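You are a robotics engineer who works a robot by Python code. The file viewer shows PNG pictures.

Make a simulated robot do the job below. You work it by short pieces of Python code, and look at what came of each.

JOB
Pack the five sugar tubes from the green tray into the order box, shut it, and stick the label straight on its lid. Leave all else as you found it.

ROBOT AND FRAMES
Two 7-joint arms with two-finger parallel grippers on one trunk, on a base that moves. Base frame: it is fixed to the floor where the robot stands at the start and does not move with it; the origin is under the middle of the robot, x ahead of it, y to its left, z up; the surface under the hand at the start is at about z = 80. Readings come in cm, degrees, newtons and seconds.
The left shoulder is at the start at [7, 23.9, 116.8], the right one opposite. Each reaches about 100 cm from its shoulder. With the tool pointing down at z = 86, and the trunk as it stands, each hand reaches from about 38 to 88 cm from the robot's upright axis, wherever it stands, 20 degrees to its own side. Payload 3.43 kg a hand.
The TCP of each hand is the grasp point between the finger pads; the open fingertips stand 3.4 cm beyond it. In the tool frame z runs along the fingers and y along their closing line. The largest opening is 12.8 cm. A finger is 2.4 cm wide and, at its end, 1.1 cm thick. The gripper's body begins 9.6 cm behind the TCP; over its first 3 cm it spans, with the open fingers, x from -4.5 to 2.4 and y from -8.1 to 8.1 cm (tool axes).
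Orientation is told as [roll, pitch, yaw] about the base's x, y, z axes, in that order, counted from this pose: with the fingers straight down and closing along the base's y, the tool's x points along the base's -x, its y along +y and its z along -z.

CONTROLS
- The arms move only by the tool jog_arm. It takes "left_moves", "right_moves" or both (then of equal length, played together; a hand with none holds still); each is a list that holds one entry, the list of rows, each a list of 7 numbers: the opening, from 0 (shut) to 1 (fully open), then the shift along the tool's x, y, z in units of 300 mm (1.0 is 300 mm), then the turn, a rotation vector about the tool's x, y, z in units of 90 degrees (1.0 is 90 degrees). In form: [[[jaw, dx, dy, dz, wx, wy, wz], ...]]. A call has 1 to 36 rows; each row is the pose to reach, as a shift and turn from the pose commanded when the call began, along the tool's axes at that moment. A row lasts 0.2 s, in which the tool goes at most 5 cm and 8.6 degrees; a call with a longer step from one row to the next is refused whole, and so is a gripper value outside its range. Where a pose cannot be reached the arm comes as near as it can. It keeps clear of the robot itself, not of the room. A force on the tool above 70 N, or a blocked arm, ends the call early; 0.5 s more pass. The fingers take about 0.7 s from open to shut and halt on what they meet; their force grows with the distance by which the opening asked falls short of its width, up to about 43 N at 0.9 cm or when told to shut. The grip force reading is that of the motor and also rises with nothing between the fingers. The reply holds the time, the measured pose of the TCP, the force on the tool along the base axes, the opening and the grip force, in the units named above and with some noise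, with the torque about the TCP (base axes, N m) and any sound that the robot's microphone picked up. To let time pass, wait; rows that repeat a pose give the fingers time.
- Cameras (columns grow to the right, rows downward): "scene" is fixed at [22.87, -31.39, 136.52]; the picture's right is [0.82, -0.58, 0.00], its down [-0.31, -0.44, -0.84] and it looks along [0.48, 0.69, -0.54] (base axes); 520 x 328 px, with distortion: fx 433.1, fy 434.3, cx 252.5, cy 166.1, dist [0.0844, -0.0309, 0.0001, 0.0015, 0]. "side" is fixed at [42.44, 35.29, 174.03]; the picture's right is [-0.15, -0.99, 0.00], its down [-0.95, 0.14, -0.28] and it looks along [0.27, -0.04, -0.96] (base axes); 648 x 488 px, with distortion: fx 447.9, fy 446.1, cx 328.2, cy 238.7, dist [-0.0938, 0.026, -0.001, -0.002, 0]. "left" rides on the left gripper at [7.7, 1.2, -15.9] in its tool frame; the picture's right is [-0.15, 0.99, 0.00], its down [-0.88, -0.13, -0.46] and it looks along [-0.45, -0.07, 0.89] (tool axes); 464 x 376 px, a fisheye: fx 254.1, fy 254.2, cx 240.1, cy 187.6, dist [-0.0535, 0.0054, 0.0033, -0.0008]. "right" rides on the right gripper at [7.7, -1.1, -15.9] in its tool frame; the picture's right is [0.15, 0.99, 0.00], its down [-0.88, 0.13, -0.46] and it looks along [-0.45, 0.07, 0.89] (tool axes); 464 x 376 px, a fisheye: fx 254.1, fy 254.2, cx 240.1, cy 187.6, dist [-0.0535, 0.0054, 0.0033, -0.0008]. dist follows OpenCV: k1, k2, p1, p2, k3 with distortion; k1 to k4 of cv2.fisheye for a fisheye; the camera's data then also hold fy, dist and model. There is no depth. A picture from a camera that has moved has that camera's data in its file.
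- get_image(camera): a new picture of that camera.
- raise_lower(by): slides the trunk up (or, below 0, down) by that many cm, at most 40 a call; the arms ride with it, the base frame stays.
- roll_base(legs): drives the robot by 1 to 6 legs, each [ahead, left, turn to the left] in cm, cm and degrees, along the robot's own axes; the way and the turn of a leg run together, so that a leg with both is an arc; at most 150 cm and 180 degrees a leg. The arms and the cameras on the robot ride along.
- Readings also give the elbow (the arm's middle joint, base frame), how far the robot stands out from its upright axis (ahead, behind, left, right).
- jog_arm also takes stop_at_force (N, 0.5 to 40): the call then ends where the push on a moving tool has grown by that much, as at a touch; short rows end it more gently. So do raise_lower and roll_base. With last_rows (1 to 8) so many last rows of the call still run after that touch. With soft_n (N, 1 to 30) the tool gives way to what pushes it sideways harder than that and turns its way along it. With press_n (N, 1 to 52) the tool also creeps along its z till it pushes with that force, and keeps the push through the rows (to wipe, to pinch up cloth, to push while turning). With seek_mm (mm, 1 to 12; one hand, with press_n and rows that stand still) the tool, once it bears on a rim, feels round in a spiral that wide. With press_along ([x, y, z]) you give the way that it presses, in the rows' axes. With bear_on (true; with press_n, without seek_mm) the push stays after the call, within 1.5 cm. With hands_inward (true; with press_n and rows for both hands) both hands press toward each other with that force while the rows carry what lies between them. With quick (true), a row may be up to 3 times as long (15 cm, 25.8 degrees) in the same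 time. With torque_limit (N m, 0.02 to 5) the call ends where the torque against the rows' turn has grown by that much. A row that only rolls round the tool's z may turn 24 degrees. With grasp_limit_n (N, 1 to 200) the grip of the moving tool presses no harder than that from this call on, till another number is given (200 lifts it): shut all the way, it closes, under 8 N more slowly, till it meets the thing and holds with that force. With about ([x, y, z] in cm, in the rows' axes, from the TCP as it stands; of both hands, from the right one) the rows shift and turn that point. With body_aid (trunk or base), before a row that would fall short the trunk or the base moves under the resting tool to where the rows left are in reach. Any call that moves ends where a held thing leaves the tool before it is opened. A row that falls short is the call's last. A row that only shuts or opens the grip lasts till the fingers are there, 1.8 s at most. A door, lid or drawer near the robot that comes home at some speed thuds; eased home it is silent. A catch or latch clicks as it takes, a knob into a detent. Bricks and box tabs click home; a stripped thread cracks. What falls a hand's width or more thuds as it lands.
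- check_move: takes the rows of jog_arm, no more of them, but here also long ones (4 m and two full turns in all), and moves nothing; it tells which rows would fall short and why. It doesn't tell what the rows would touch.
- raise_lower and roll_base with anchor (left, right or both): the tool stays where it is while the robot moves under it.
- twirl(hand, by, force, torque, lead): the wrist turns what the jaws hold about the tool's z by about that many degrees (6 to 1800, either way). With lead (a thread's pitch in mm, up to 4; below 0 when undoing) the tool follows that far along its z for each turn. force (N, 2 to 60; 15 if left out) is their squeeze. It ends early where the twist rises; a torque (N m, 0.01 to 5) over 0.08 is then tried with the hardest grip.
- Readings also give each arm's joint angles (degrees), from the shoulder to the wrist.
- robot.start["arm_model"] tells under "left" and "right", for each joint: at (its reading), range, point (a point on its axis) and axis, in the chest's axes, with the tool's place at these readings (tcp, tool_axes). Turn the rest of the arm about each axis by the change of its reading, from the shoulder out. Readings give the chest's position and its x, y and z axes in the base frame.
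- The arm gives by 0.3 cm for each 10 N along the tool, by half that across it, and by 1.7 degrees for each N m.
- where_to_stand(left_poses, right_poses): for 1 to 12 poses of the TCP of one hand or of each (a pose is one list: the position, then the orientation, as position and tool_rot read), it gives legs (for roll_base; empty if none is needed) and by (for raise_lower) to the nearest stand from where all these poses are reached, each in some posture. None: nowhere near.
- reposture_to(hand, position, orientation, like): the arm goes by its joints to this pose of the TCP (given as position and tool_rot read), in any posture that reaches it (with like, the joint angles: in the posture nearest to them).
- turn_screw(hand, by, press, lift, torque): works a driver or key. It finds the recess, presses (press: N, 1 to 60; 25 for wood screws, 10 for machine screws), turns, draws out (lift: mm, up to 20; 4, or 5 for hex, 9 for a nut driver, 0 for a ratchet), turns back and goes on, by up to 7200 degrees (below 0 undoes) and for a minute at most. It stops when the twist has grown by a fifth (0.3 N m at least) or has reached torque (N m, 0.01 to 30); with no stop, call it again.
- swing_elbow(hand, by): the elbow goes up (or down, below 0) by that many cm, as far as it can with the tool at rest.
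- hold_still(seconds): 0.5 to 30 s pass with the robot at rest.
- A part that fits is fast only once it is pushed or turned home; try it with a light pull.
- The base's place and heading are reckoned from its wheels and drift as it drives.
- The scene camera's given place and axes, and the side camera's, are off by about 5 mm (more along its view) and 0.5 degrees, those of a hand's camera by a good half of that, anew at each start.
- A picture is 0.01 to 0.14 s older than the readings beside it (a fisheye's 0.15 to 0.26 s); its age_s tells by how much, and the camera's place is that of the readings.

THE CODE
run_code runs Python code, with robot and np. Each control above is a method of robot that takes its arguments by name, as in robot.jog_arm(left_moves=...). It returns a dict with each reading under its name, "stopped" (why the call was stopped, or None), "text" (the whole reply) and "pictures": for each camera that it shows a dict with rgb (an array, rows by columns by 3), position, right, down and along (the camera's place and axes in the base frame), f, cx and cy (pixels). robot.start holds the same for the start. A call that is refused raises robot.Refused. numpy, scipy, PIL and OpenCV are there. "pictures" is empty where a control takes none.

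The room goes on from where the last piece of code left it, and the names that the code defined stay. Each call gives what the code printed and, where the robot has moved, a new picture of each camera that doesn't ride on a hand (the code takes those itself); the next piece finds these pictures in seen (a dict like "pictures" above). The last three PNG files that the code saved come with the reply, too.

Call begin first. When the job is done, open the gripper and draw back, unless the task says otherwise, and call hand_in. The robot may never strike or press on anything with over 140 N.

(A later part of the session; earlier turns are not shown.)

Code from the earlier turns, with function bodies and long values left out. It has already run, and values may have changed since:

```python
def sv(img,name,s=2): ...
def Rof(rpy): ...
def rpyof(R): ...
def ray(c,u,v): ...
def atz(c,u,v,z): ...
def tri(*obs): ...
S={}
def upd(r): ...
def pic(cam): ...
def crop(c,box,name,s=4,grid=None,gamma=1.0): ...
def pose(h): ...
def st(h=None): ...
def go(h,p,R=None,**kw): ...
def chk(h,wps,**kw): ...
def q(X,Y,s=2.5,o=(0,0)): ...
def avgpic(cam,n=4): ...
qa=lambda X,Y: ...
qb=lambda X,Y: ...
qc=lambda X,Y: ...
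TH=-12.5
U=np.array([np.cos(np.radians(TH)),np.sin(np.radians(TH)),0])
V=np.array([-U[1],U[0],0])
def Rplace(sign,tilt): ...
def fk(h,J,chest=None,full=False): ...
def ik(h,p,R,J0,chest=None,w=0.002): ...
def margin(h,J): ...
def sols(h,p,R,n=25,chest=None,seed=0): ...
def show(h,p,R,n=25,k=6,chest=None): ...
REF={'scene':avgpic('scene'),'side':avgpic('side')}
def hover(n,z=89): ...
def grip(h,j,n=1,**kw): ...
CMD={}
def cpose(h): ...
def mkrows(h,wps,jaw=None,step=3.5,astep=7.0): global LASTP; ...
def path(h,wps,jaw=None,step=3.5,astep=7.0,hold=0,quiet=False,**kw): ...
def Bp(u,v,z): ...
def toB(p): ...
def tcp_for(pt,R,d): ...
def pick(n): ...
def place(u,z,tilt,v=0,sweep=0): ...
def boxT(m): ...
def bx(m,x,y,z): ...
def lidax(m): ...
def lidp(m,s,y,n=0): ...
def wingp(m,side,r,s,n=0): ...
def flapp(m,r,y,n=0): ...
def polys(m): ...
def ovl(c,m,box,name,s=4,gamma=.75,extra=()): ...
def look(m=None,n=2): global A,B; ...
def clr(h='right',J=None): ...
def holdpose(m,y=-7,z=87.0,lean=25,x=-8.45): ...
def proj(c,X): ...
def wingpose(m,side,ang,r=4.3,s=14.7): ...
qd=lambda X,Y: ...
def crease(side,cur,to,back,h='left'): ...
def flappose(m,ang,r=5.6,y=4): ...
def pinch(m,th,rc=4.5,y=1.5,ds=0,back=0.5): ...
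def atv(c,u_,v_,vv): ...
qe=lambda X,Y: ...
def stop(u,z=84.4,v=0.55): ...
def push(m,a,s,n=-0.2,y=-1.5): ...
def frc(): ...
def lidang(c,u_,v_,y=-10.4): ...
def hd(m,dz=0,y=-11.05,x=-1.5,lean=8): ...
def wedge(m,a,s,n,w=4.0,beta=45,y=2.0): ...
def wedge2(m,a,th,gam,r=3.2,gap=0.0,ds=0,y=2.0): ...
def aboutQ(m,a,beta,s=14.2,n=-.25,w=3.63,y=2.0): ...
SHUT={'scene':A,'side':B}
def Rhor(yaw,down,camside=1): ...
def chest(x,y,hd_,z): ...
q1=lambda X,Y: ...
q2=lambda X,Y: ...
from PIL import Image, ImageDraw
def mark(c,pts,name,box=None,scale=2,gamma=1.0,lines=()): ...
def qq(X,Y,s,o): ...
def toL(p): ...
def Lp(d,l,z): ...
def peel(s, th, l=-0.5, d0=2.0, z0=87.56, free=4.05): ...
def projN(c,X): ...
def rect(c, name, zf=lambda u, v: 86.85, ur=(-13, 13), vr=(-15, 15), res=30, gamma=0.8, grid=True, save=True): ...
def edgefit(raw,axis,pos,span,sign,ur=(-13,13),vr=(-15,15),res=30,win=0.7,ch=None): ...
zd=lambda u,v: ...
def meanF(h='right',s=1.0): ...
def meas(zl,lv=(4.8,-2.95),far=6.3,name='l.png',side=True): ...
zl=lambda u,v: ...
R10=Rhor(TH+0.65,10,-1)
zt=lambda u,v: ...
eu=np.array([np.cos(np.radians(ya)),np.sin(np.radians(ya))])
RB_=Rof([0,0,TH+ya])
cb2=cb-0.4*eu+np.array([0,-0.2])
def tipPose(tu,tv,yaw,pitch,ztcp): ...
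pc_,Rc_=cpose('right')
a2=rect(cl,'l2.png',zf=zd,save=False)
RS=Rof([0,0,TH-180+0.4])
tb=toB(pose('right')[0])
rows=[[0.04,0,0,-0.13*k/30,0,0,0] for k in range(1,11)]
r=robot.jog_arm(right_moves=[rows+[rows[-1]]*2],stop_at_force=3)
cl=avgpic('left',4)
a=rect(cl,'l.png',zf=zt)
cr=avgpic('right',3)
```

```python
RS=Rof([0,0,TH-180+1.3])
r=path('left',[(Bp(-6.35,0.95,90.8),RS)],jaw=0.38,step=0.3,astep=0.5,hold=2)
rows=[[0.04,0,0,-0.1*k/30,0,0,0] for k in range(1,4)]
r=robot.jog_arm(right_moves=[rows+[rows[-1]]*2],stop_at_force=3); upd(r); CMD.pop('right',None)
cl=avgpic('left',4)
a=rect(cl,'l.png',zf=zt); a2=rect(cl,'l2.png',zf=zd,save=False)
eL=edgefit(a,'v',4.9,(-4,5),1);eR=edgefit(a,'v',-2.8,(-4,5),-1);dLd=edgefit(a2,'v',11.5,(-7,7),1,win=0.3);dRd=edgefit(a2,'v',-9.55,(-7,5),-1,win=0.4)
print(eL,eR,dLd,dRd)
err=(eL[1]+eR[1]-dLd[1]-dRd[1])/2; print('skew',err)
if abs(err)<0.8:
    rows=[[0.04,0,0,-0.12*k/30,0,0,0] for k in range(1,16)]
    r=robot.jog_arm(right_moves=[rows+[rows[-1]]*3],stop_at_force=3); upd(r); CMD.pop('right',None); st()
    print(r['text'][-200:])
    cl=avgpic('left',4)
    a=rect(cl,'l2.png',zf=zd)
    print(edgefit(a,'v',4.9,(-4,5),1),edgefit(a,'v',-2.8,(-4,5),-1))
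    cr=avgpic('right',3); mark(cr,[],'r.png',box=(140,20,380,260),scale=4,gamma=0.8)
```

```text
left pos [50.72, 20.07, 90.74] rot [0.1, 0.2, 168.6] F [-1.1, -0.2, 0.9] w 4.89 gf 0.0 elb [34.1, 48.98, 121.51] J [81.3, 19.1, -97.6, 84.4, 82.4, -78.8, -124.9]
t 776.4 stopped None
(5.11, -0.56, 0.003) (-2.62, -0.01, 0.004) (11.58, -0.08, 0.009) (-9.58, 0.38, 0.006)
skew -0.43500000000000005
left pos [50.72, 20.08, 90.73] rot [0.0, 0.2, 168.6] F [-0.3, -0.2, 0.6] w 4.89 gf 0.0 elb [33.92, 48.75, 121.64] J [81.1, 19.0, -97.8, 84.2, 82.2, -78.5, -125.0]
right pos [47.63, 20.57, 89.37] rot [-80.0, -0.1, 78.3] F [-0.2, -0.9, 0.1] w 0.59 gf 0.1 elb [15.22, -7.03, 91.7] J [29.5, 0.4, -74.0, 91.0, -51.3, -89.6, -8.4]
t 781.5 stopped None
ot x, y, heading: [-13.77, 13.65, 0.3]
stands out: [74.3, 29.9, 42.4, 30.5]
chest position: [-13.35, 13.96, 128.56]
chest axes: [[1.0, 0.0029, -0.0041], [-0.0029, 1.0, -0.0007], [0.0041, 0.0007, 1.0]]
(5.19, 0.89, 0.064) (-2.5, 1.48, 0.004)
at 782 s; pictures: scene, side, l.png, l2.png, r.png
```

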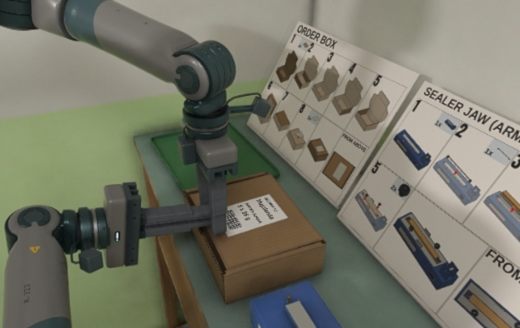

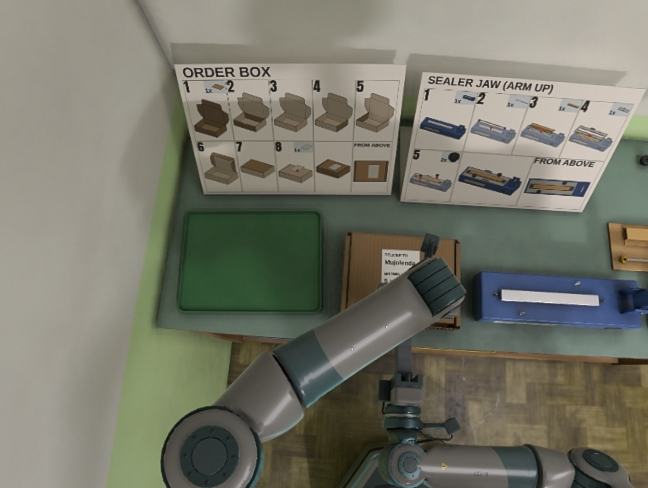

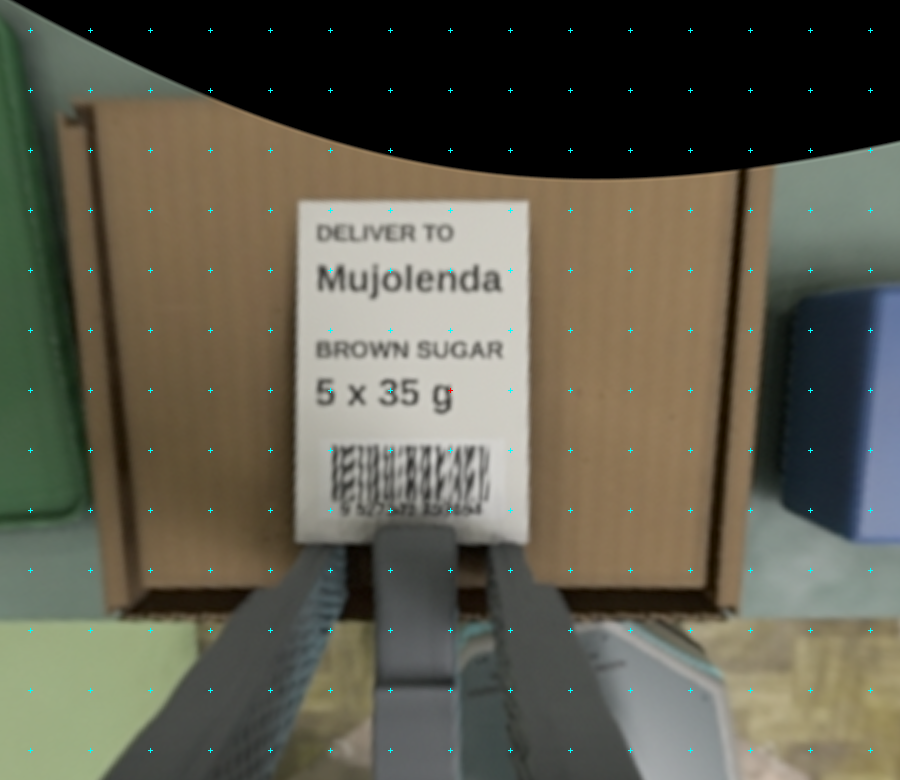

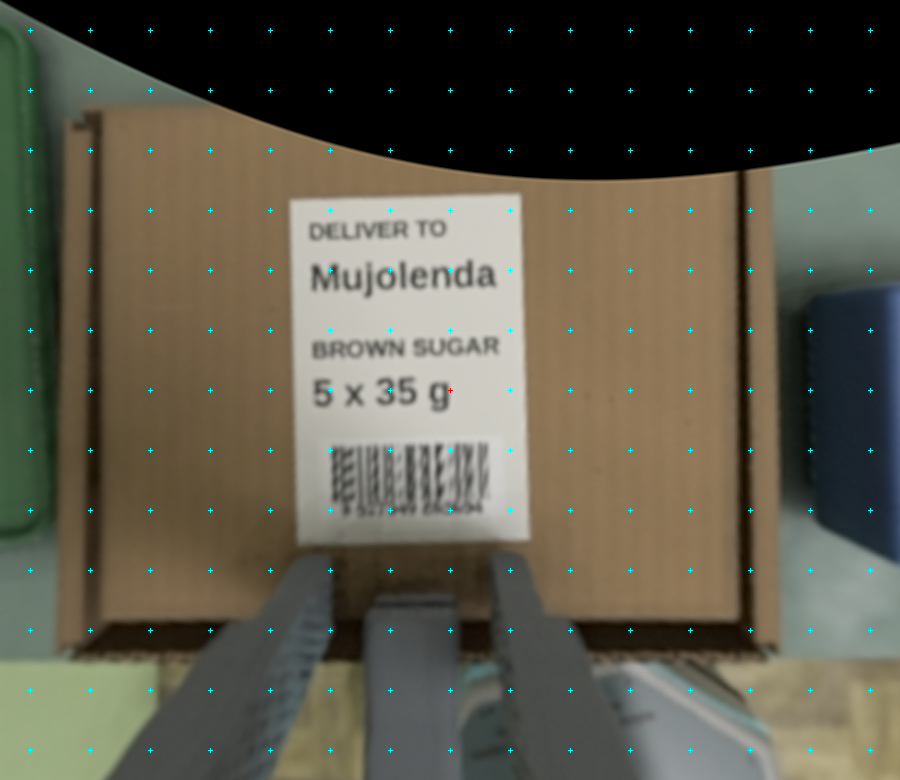

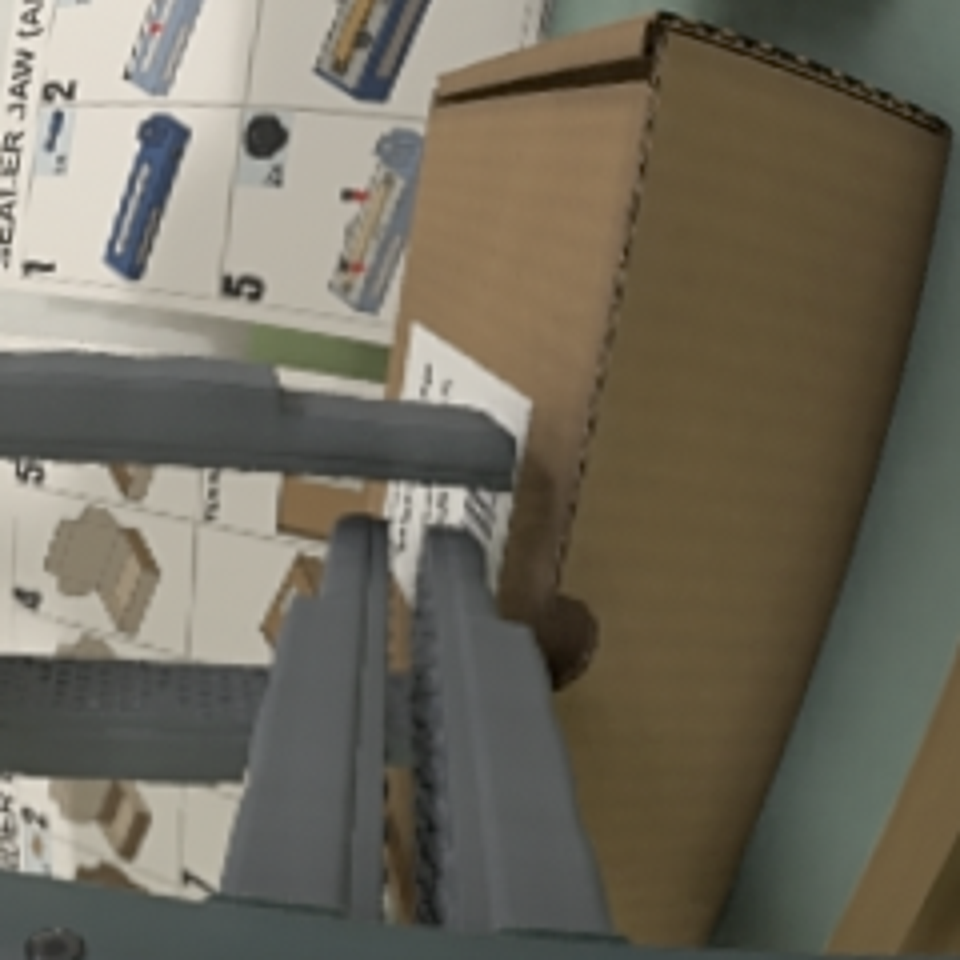

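```python
r=path('right',[(Bp(-14,0.6,91.5),R10)],jaw=0.04,step=1,hold=0)
RS=Rof([0,0,TH-180+1.3])
LC=(0.7,1.35)
r=path('left',[(Bp(-6.4,0.95,92),RS),(Bp(LC[0],LC[1],92),RS),(Bp(LC[0],LC[1],90.5),RS)],jaw=0.2,step=1.0,hold=3)
def sounds(r): return [l for l in r['text'].split('\n') if any(k in l.lower() for k in ['sound','heard','click','thud','crack'])]
for z in np.arange(90.2,89.0,-0.12):
    r=path('left',[(Bp(LC[0],LC[1],z),RS)],jaw=0.2,step=0.3,hold=2,quiet=True)
    f=np.array(r.get('left_mean force',r['left_wrist_force']))
    print(round(z,2),toB(pose('left')[0]),np.round(f,1),sounds(r))
    if f[2]>7: break
print(meanF('left',1.5))
cr=avgpic('right',3); mark(cr,[],'r.png',box=(140,20,380,260),scale=4,gamma=0.8)
r=path('left',[(Bp(LC[0],LC[1],91),RS)],jaw=0.2,step=0.3,hold=2)
cl=avgpic('left',4)
a=rect(cl,'l2.png',zf=zd)
```

```text
right pos [42.97, 21.49, 91.72] rot [-80.0, -0.1, 78.3] F [0.6, -0.8, -0.6] w 0.59 gf 0.2 elb [13.17, -6.56, 91.04] J [27.4, -0.1, -76.2, 98.1, -53.9, -95.6, -12.8]
t 783.2 stopped None
left pos [57.62, 19.02, 90.59] rot [0.1, -0.3, 168.5] F [-0.8, 0.1, -0.1] w 2.81 gf 0.0 elb [34.88, 43.5, 120.86] J [80.1, 11.8, -95.2, 64.2, 84.3, -79.4, -138.2]
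t 786.5 stopped None
90.2 [ 0.7   1.3  90.25] [ 0.1 -0.   0.2] []
90.08 [ 0.69  1.3  90.16] [ 0.2 -0.   0.4] []
89.96 [ 0.69  1.3  90.14] [-1.1  0.2  1.8] []
89.84 [ 0.68  1.3  90.12] [-0.6  0.6  5.6] []
89.72 [ 0.69  1.3  90.11] [-2.9  1.9 10.4] []
(array([-4.02,  1.01, 10.89]), array([0.02, 0.01, 0.02]))
left pos [57.62, 18.93, 90.59] rot [-0.1, -0.1, 169.2] F [0.3, -0.5, 0.2] w 2.54 gf 0.1 elb [35.07, 43.55, 121.64] J [80.8, 11.8, -96.1, 64.7, 84.9, -78.9, -137.2]
t 794.1 stopped None
at 794 s; pictures: scene, side, r.png, l2.png
```

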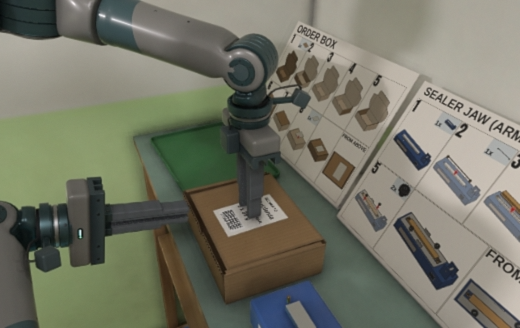

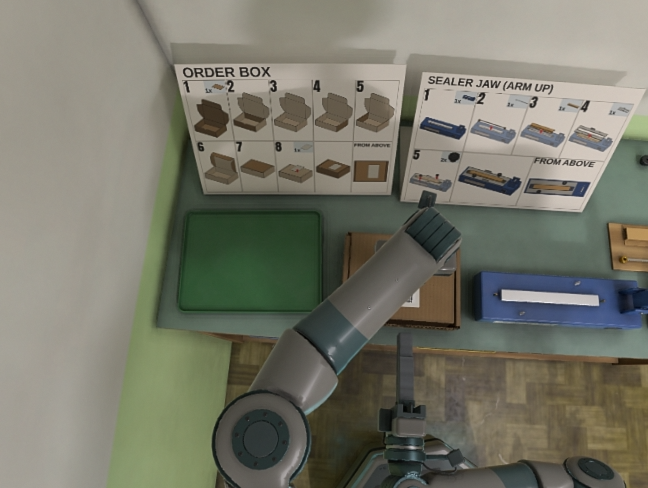

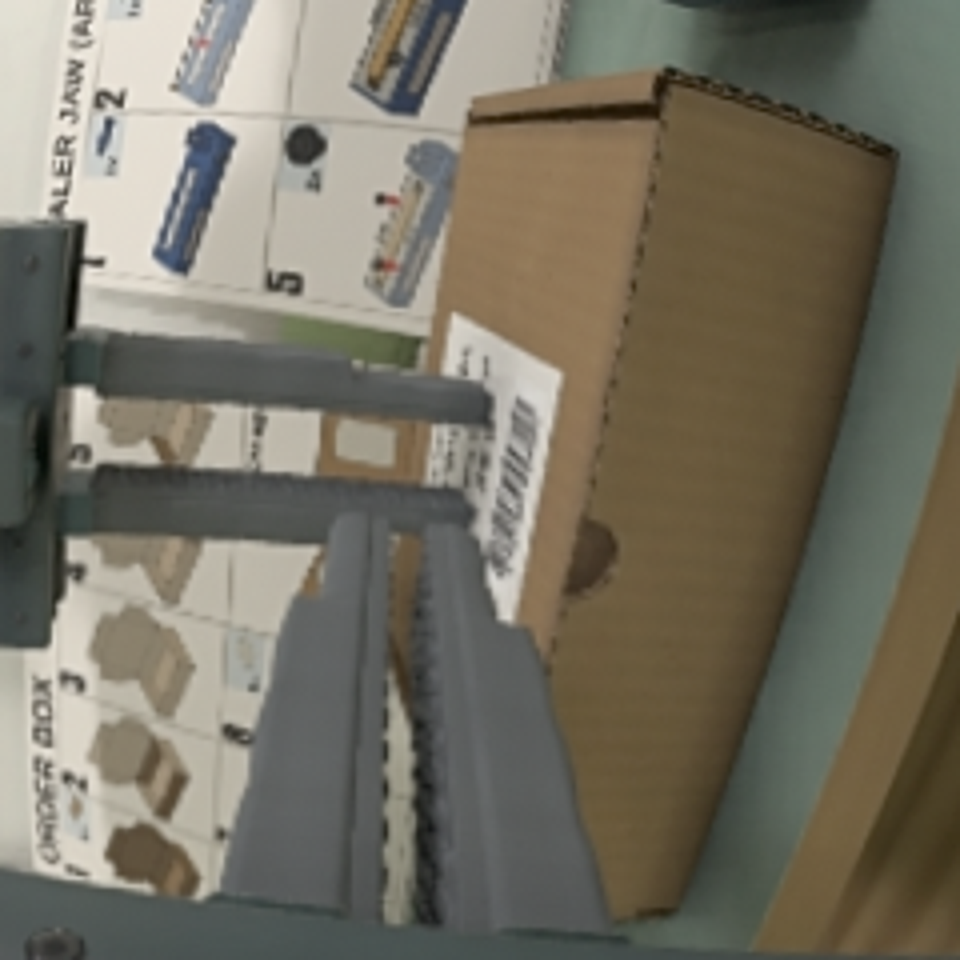

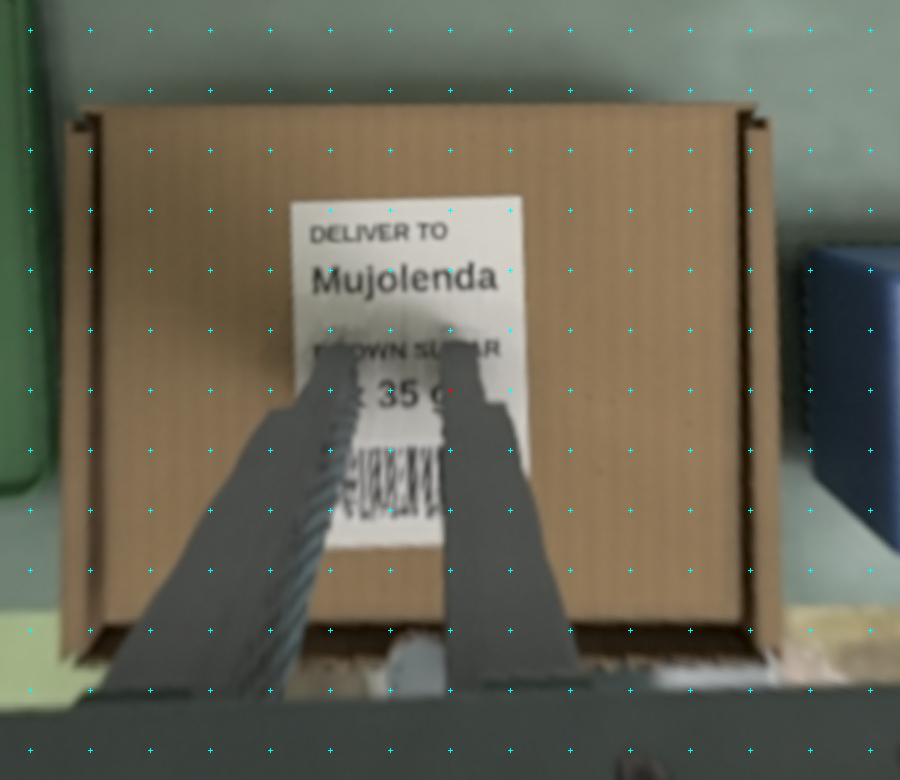

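```python
def pressat(u,v,jaw,F=6.0):
    CMD.pop('left',None)
    r=path('left',[(Bp(u,v,90.9),RS)],jaw=jaw,step=1.0,hold=4,quiet=True)
    z=pose('left')[0][2]; tot=0; f=np.zeros(3); snd=[]
    dz=max(0.0,z-90.35)
    for i in range(14):
        r=robot.jog_arm(left_moves=[[[jaw,0,0,dz/30,0,0,0]]*3]); upd(r); tot+=dz
        f=np.array(r.get('left_mean force',r['left_wrist_force'])); snd+=sounds(r)
        if f[2]>F: break
        dz=0.14 if f[2]<1.5 else min(0.14,max(0.06,(F+1.0-f[2])*0.028))
    r=robot.hold_still(seconds=0.7); upd(r); f=np.array(r['left_mean force']); tb=toB(pose('left')[0])
    r=robot.jog_arm(left_moves=[[[jaw,0,0,-(tot+0.1)/30*k/3,0,0,0] for k in (1,2,3,3)]]); upd(r); CMD.pop('left',None)
    print((u,v,jaw),'at',tb,'F',np.round(f,1),snd,'up',np.round(pose('left')[0][2],2))
def lv(u): return 1.35+(u-0.7)*np.tan(np.radians(1.3))
for u in [-3.7,5.1]:
    pressat(u,round(lv(u),2),0.38)
cl=avgpic('left',3); a=rect(cl,'l2.png',zf=zd)
```

```text
(-3.7, np.float64(1.25), 0.38) at [-3.8   1.44 89.86] F [-0.4  0.2  6.4] [] up 91.1
(5.1, np.float64(1.45), 0.38) at [ 4.96  1.43 90.12] F [ 0.5 -0.4  6.5] [] up 90.89
at 813 s; pictures: scene, side, l2.png
```

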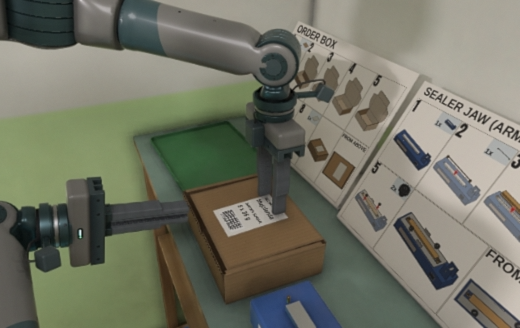

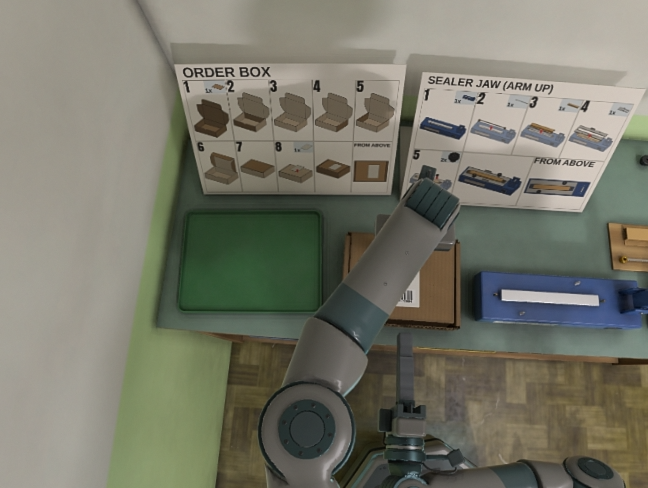

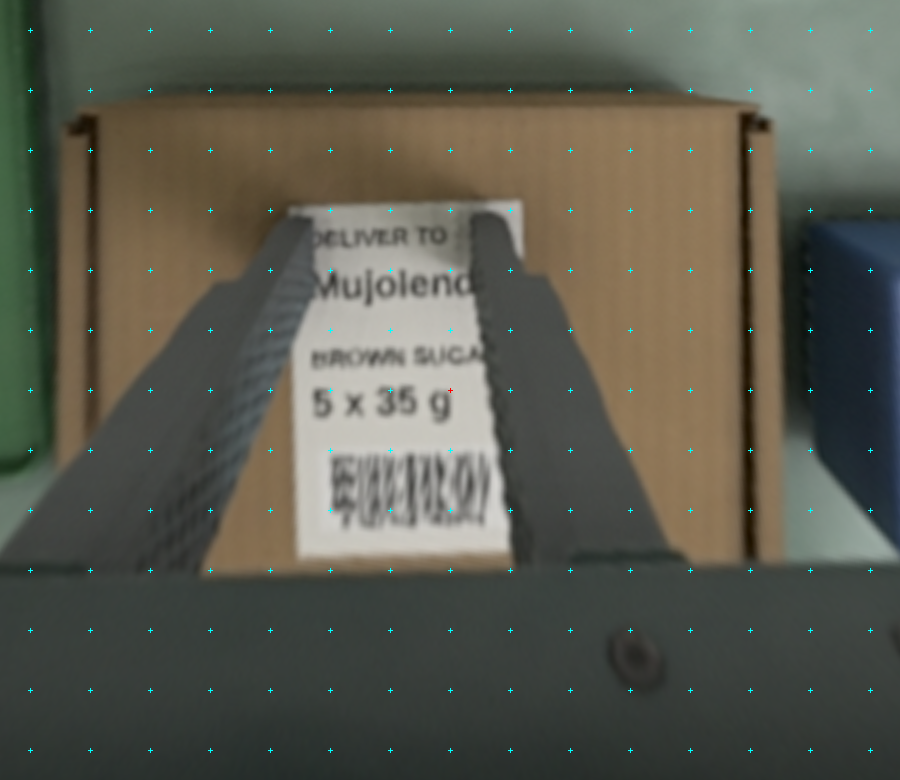

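```python
for u in [2.9,0.7,-1.5]:
    pressat(u,round(lv(u)-0.15,2),0.38)
for u in [-3.7,-1.5,0.7,2.9,5.1]:
    pressat(u,round(lv(u)-0.15,2),0.06)
r=path('left',[(Bp(-1,1.2,93),RS),(Bp(-6.5,1.2,97),RS)],jaw=0.38,step=1.5,hold=4)
def labmeas(name='l2.png'):
    cl=avgpic('left',5); a=rect(cl,name,zf=lambda u,v: 86.8-(9-u)*np.tan(np.radians(1.5)))
    eL=edgefit(a,'v',5.2,(-4,5.5),1);eR=edgefit(a,'v',-2.5,(-4,5.5),-1);eF=edgefit(a,'u',6.4,(-2,4.5),1);eN=edgefit(a,'u',-5.0,(-2,4.5),-1)
    dl=edgefit(a,'v',11.55,(-7,7),1,win=0.4);dr=edgefit(a,'v',-9.6,(-7,6),-1,win=0.5);df=edgefit(a,'u',-7.8,(6,10),-1,win=0.6)
    print('label',eL,eR,eF,eN); print('lid',dl,dr,df)
    print('rel v',round((eL[0]+eR[0]-dl[0]-dr[0])/2,2),'rel u',round(eN[0]-df[0],2),'skew',round((eL[1]+eR[1]-dl[1]-dr[1])/2,2))
labmeas()
```

```text
(2.9, np.float64(1.25), 0.38) at [ 2.82  1.14 90.03] F [-1.4  1.   8.2] [] up 90.99
(0.7, np.float64(1.2), 0.38) at [ 0.73  1.3  90.03] F [0.8 1.9 6.4] [] up 91.16
(-1.5, np.float64(1.15), 0.38) at [-1.62  1.37 90.03] F [-2.6  1.4  7. ] [] up 90.91
(-3.7, np.float64(1.1), 0.06) at [-3.57  0.96 89.93] F [-1.2  0.2  8.2] [] up 90.97
(-1.5, np.float64(1.15), 0.06) at [-1.56  1.06 90.01] F [-0.6 -0.1  6.7] [] up 91.12
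(0.7, np.float64(1.2), 0.06) at [ 0.38  1.26 90.06] F [-2.1 -0.7  8.3] [] up 90.93
(2.9, np.float64(1.25), 0.06) at [ 2.78  1.26 90.06] F [-0.4  2.4  7.7] [] up 90.86
(5.1, np.float64(1.3), 0.06) at [ 5.11  1.11 90.04] F [-2.   0.8  8.5] [] up 91.14
left pos [50.4, 20.55, 96.97] rot [0.0, 0.1, 168.7] F [-0.4, -0.2, 0.1] w 4.84 gf 0.1 elb [33.98, 49.98, 125.07] J [85.8, 20.7, -95.3, 87.9, 86.0, -83.0, -123.8]
t 880.5 stopped None
label (5.14, 1.43, 0.003) (-2.6, 1.45, 0.007) (6.48, 1.54, 0.005) (-5.09, 1.38, 0.007)
lid (11.54, 0.37, 0.015) (-9.7, 0.18, 0.006) (-7.69, 0.34, 0.005)
rel v 0.35 rel u 2.6 skew 1.16
at 881 s; pictures: scene, side, l2.png
```

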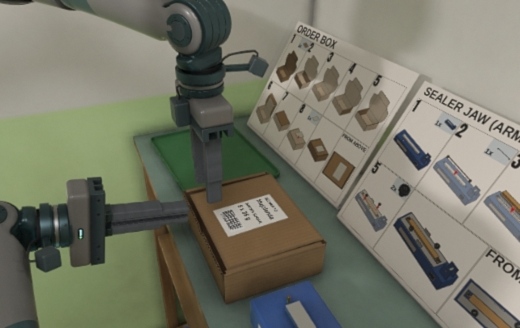

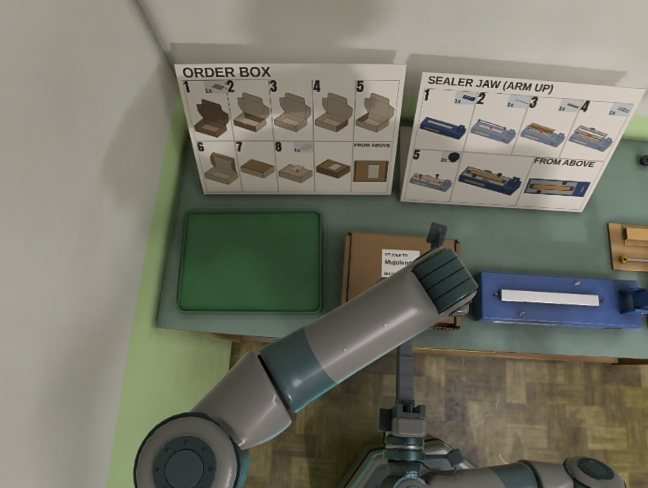

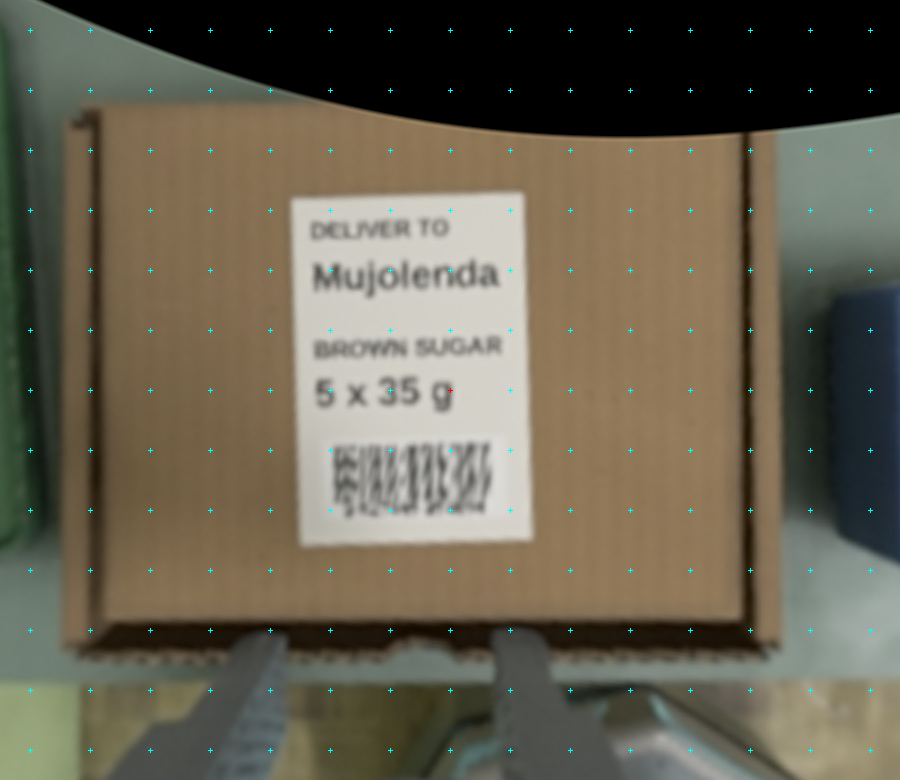

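```python
CMD.pop('left',None)
r=path('left',[(Bp(0.7,1.3,93),RS),(Bp(0.7,1.3,90.9),RS)],jaw=0.2,step=1.2,hold=4,quiet=True)
dz=max(0.0,pose('left')[0][2]-90.35); tot=0
for i in range(14):
    r=robot.jog_arm(left_moves=[[[0.2,0,0,dz/30,0,0,0]]*4]); upd(r); tot+=dz
    f=np.array(r.get('left_mean force',r['left_wrist_force']))
    if f[2]>1.5: break
    dz=0.08
print(toB(pose('left')[0]),meanF('left',0.6))
Rt=pose('left')[1]; dv=Rt.T@(-V)
for k in range(3):
    r=robot.jog_arm(left_moves=[[[0.2,*(dv*0.2/30*j/2),0,0,0] for j in (1,2,2,2)]]); upd(r)
    print(toB(pose('left')[0]),meanF('left',0.5))
r=robot.jog_arm(left_moves=[[[0.2,0,0,-1.0/30*k/3,0,0,0] for k in (1,2,3,3)]]); upd(r); CMD.pop('left',None)
r=path('left',[(Bp(-1,1.2,93),RS),(Bp(-6.5,1.2,97),RS)],jaw=0.38,step=1.5,hold=4)
labmeas()
```

```text
[ 0.76  1.29 90.1 ] (array([-0.2 , -0.47,  1.7 ]), array([-0.06, -0.08, -0.01]))
[ 0.77  1.23 90.1 ] (array([-0.15,  1.87,  2.93]), array([ 0.03, -0.05,  0.03]))
[ 0.83  0.85 89.97] (array([0.14, 1.3 , 2.92]), array([ 0.  , -0.01,  0.  ]))
[ 0.6   0.86 89.92] (array([0.91, 1.84, 3.06]), array([ 0.02, -0.06,  0.05]))
left pos [50.59, 20.29, 97.03] rot [0.2, 0.3, 168.8] F [0.0, -0.2, -0.5] w 4.79 gf 0.1 elb [34.05, 50.04, 125.36] J [85.3, 20.5, -95.1, 87.4, 85.6, -82.8, -123.9]
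t 897.3 stopped None
label (5.15, 1.45, 0.002) (-2.6, 1.46, 0.007) (6.37, 1.52, 0.006) (-5.22, 1.39, 0.007)
lid (11.55, 0.3, 0.011) (-9.72, 0.18, 0.007) (-7.81, 0.77, 0.013)
rel v 0.36 rel u 2.59 skew 1.22
at 897 s; pictures: scene, side, l2.png
```

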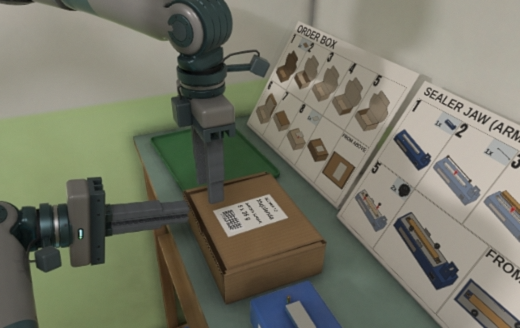

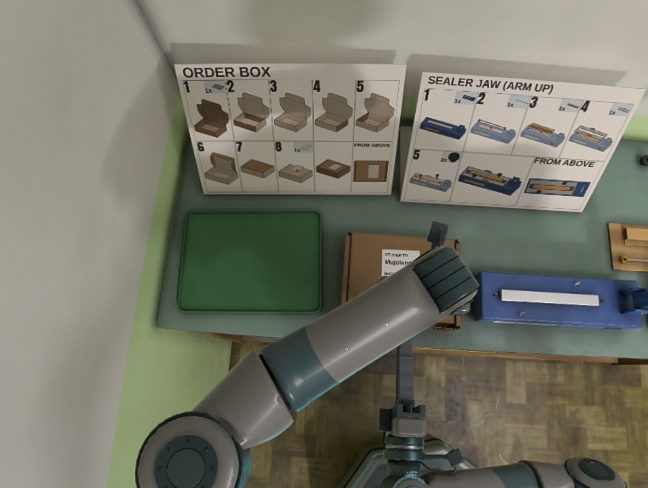

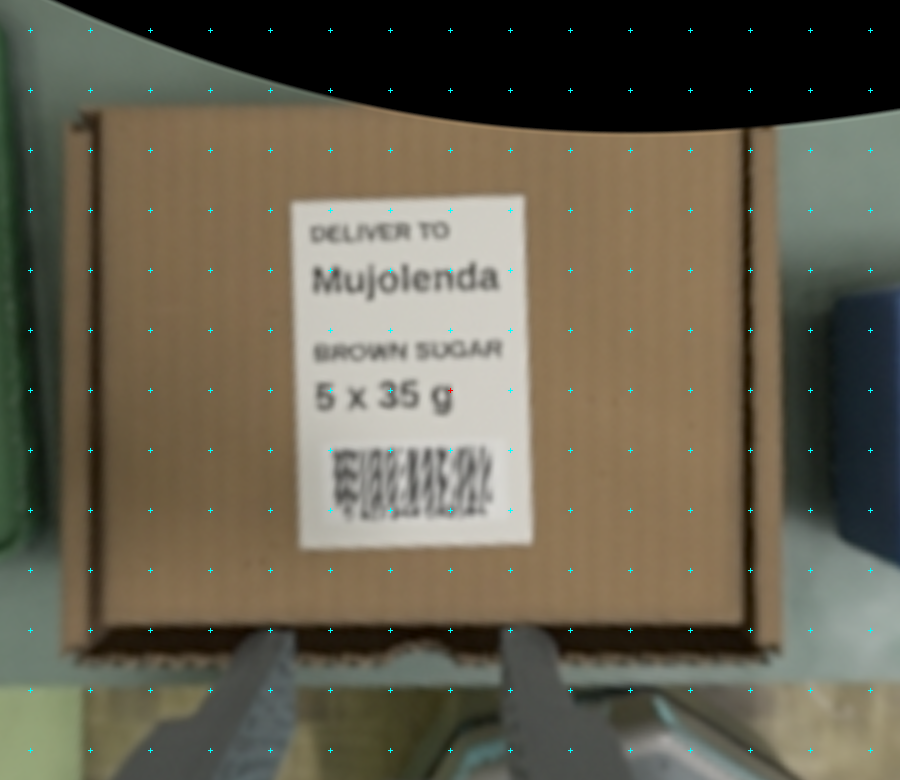

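```python
CMD.pop('left',None)
r=path('left',[(Bp(-6.65,1.2,90.6),RS)],jaw=0.3,step=1.0,hold=4,quiet=True)
dz=max(0.0,pose('left')[0][2]-90.05); tot=0
for i in range(14):
    r=robot.jog_arm(left_moves=[[[0.3,0,0,dz/30,0,0,0]]*4]); upd(r); tot+=dz
    f=np.array(r.get('left_mean force',r['left_wrist_force']))
    if f[2]>1.0: break
    dz=0.07
print(toB(pose('left')[0]),meanF('left',0.6))
cl=avgpic('left',3); a=rect(cl,'l.png',zf=zd)
Rt=pose('left')[1]; du=Rt.T@(U+0.03*np.array([0,0,1.]))
for k in range(5):
    r=robot.jog_arm(left_moves=[[[0.3,*(du*0.17/30*j/2),0,0,0] for j in (1,2,2,2)]]); upd(r)
    f,t=meanF('left',0.5); print(toB(pose('left')[0]),f)
    if abs(f[0])>3.5: break
cl=avgpic('left',3); a=rect(cl,'l3.png',zf=zd)
r=robot.jog_arm(left_moves=[[[0.3,*(-du*0.15/30+np.array([0,0,-1.0/30*k/3])),0,0,0] for k in (1,2,3,3)]]); upd(r); CMD.pop('left',None)
r=path('left',[(Bp(-6.5,1.2,97),RS)],jaw=0.38,step=1.5,hold=4)
labmeas()
```

```text
[-6.73  1.22 89.75] (array([-1.6 ,  0.94,  2.9 ]), array([ 0.01, -0.01,  0.  ]))
[-6.57  1.27 89.71] [-1.93  1.03  3.2 ]
[-6.37  1.16 89.88] [-3.26 -0.24  5.46]
[-6.13  1.12 89.76] [-3.44  0.18  5.38]
[-5.94  1.23 89.78] [-3.34 -0.19  5.79]
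[-5.9   1.23 89.79] [-3.07 -1.24  5.93]
left pos [50.63, 20.45, 97.15] rot [0.0, 0.1, 168.8] F [0.3, -0.4, -0.3] w 4.87 gf 0.0 elb [34.02, 49.92, 125.04] J [85.5, 20.4, -94.8, 87.2, 85.8, -83.4, -124.1]
t 916.6 stopped None
label (5.11, 1.49, 0.004) (-2.58, 1.53, 0.007) (6.92, 1.58, 0.005) (-4.57, 1.47, 0.006)
lid (11.48, 0.41, 0.014) (-9.63, 0.22, 0.007) (-7.24, 0.05, 0.003)
rel v 0.34 rel u 2.67 skew 1.19
at 917 s; pictures: scene, side, l.png, l3.png, l2.png
```

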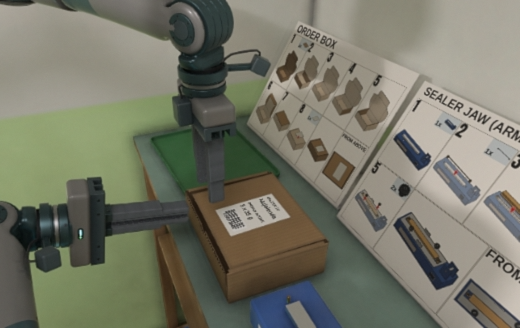

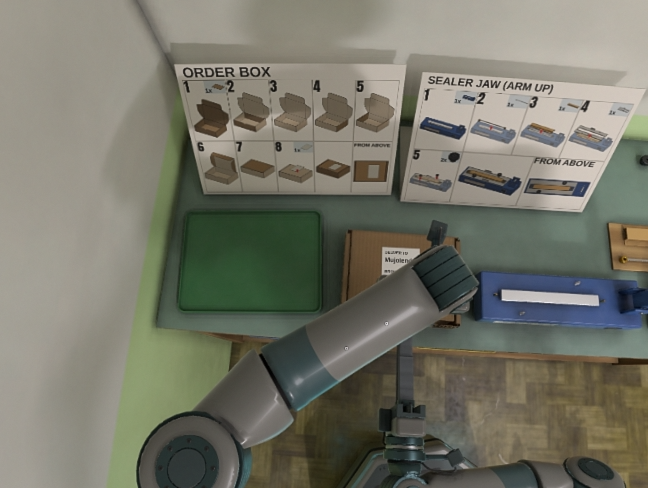

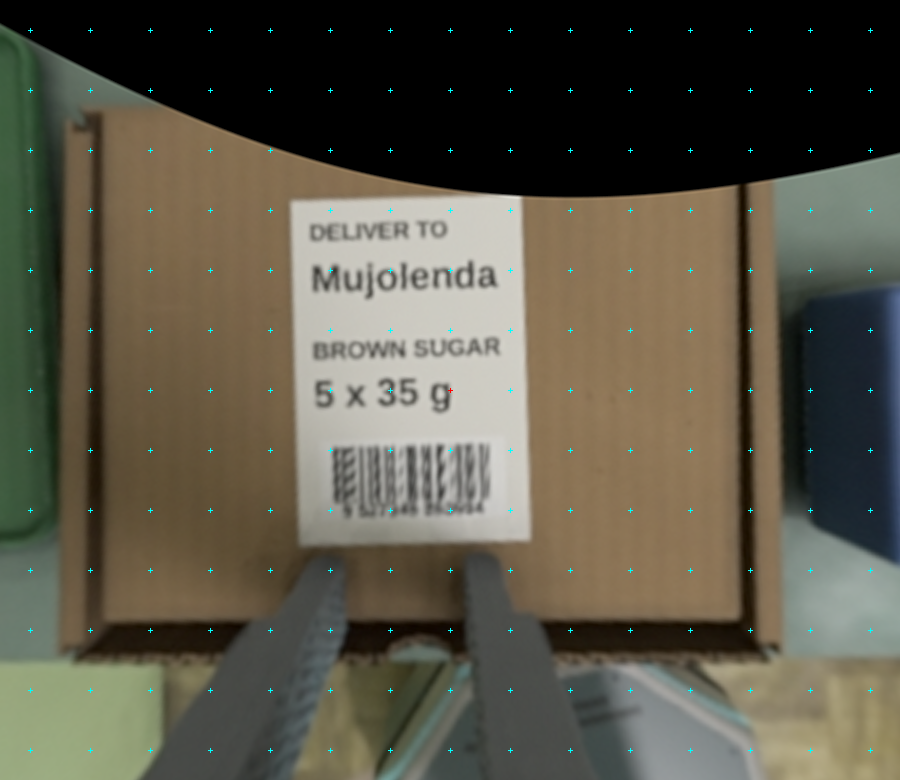

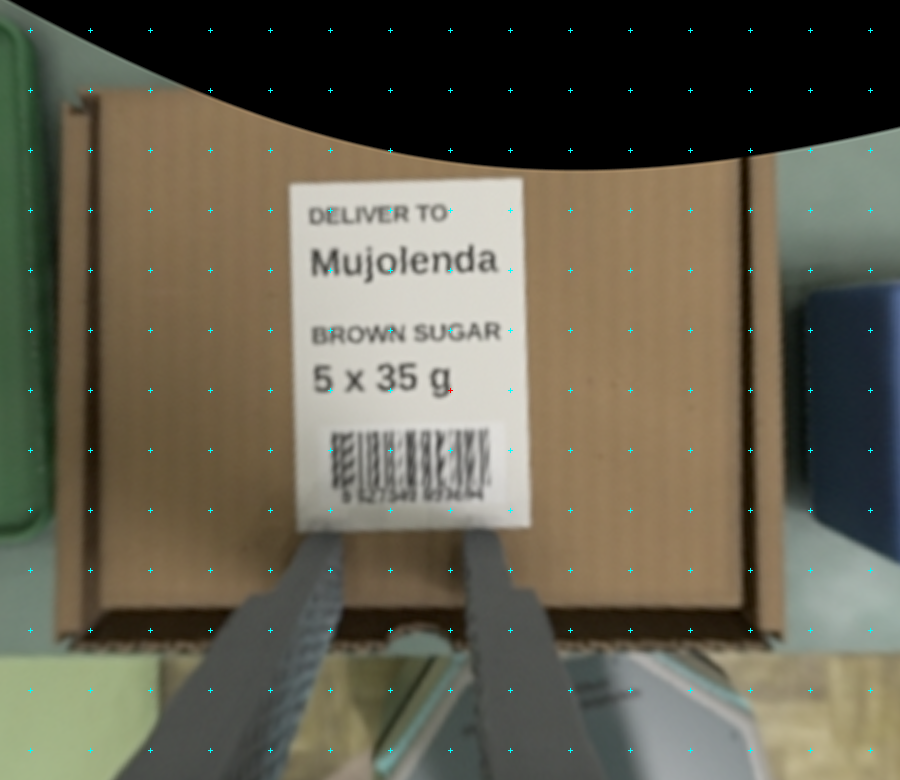

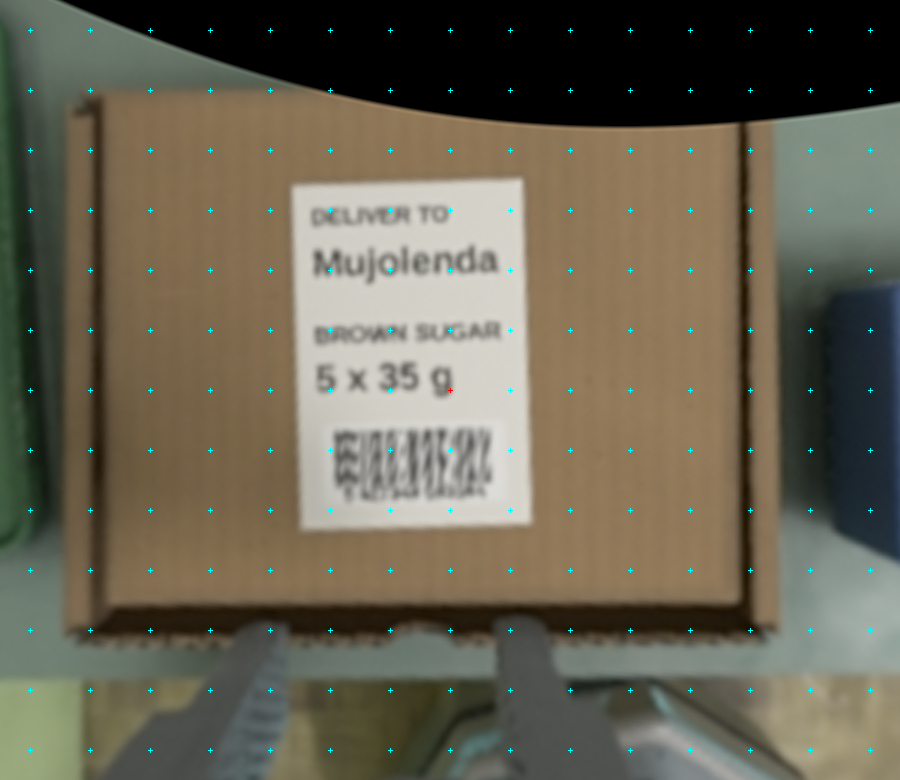

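```python
CMD.clear()
wr=[(Bp(-18,-3,98),Rhor(TH+10,15,-1)),(Bp(-22,-10,103),Rhor(TH+15,20,-1))]
wl=[(Bp(-8,3,106),Rof([0,0,TH-160])),(Bp(-18,6,114),Rof([0,0,TH-100]))]
chk('right',wr); chk('left',wl)
for w in wl: print(np.round(ik('left',w[0],w[1],np.array(S['left_joint angles']))[0],1))
```

```text
every row is in reach
every row is in reach
[  92.1   23.9  -91.7   91.2   91.9  -89.1 -105.4]
[103.8  34.5 -94.1 111.  102.  -89.4 -36.7]
at 917 s; pictures: scene, side
```

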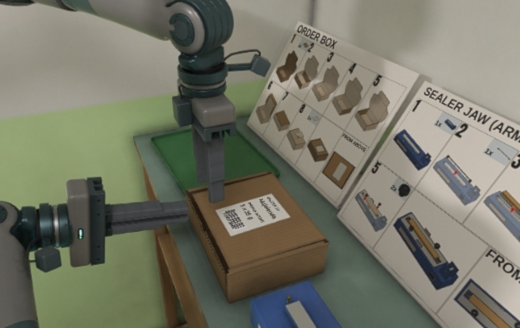

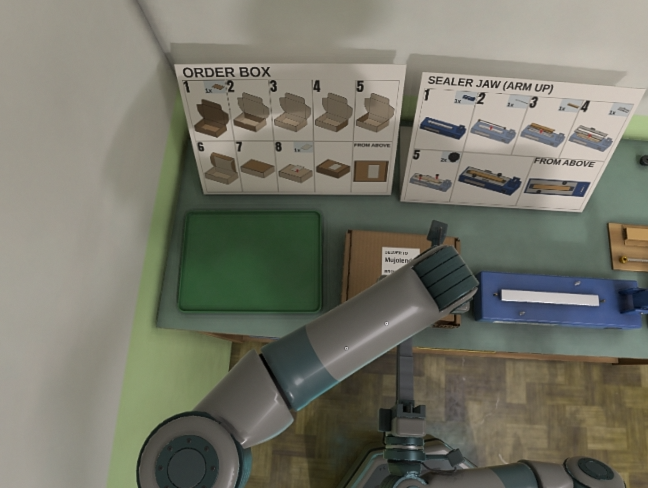

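```python
r=path('right',wr,jaw=0.04,step=2,astep=4,hold=1)
r=grip('right',1.0,n=4,grasp_limit_n=200)
wl=[(Bp(-8,3,106),Rof([0,0,TH-160])),(Bp(-14,4,115),Rof([0,0,TH-100]))]
r=path('left',wl,jaw=0.38,step=2,astep=7,hold=1)
r=grip('left',1.0,n=4,grasp_limit_n=200)
c1=avgpic('scene',4)
r=robot.hold_still(seconds=20); upd(r); print(sounds(r))
c2=avgpic('scene',4); s2=avgpic('side',4); cl=avgpic('left',4); cr=avgpic('right',3)
print('change in 20 s',np.abs(c1['rgb'].astype(float)-c2['rgb'])[170:305,180:335].max(2).mean(), (np.abs(c1['rgb'].astype(float)-c2['rgb'])[170:305,180:335].max(2)>20).sum())
print(type(REF),REF.keys() if isinstance(REF,dict) else '', SHUT.keys())
def cr_(c,box,s,g=0.8):
    im=c['rgb'] if isinstance(c,dict) else c
    im=(255*(np.clip(np.asarray(im,float),0,255)/255)**g).astype(np.uint8)
    return Image.fromarray(im).crop(box).resize(((box[2]-box[0])*s,(box[3]-box[1])*s),Image.BICUBIC)
A_=cr_(SHUT['scene'],(175,160,340,310),4);B_=cr_(c2,(175,160,340,310),4)
I=Image.new('RGB',(A_.width*2,A_.height)); I.paste(A_,(0,0)); I.paste(B_,(A_.width,0)); I.save('cmp.png')
A_=cr_(REF['side'],(140,40,648,380),2);B_=cr_(s2,(140,40,648,380),2)
I=Image.new('RGB',(A_.width,A_.height*2)); I.paste(A_,(0,0)); I.paste(B_,(0,A_.height)); I.save('cmp2.png')
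mark(cr,[],'r.png',scale=2,gamma=0.8)
```

```text
right pos [33.07, 12.91, 102.95] rot [-69.5, 0.0, 92.3] F [0.0, -1.0, 0.5] w 0.59 gf 0.1 elb [7.01, -12.47, 88.09] J [17.3, 7.2, -64.5, 140.9, -42.9, -100.8, -47.9]
t 919.1 stopped None
right pos [33.08, 12.92, 102.97] rot [-69.9, 0.2, 92.3] F [0.0, 0.3, 0.5] w 12.79 gf 0.1 elb [7.01, -12.47, 88.09] J [17.3, 7.2, -64.7, 140.9, -43.3, -100.7, -47.9]
t 920.6 stopped None
left pos [43.97, 24.68, 115.02] rot [0.0, -0.1, -112.3] F [-0.1, 0.0, 0.0] w 4.87 gf 0.1 elb [31.13, 55.97, 136.08] J [100.9, 29.3, -89.3, 103.2, 100.6, -93.5, -38.3]
t 923.9 stopped None
left pos [43.96, 24.65, 115.02] rot [-0.1, -0.2, -112.3] F [-0.6, 0.3, 0.2] w 12.81 gf 0.1 elb [31.13, 55.97, 136.08] J [100.9, 29.3, -89.3, 103.1, 100.7, -93.6, -38.2]
t 925.2 stopped None
[]
change in 20 s 0.7895340501792115 0
<class 'dict'> dict_keys(['scene', 'side']) dict_keys(['scene', 'side'])
at 945 s; pictures: scene, side, cmp.png, cmp2.png, r.png
```

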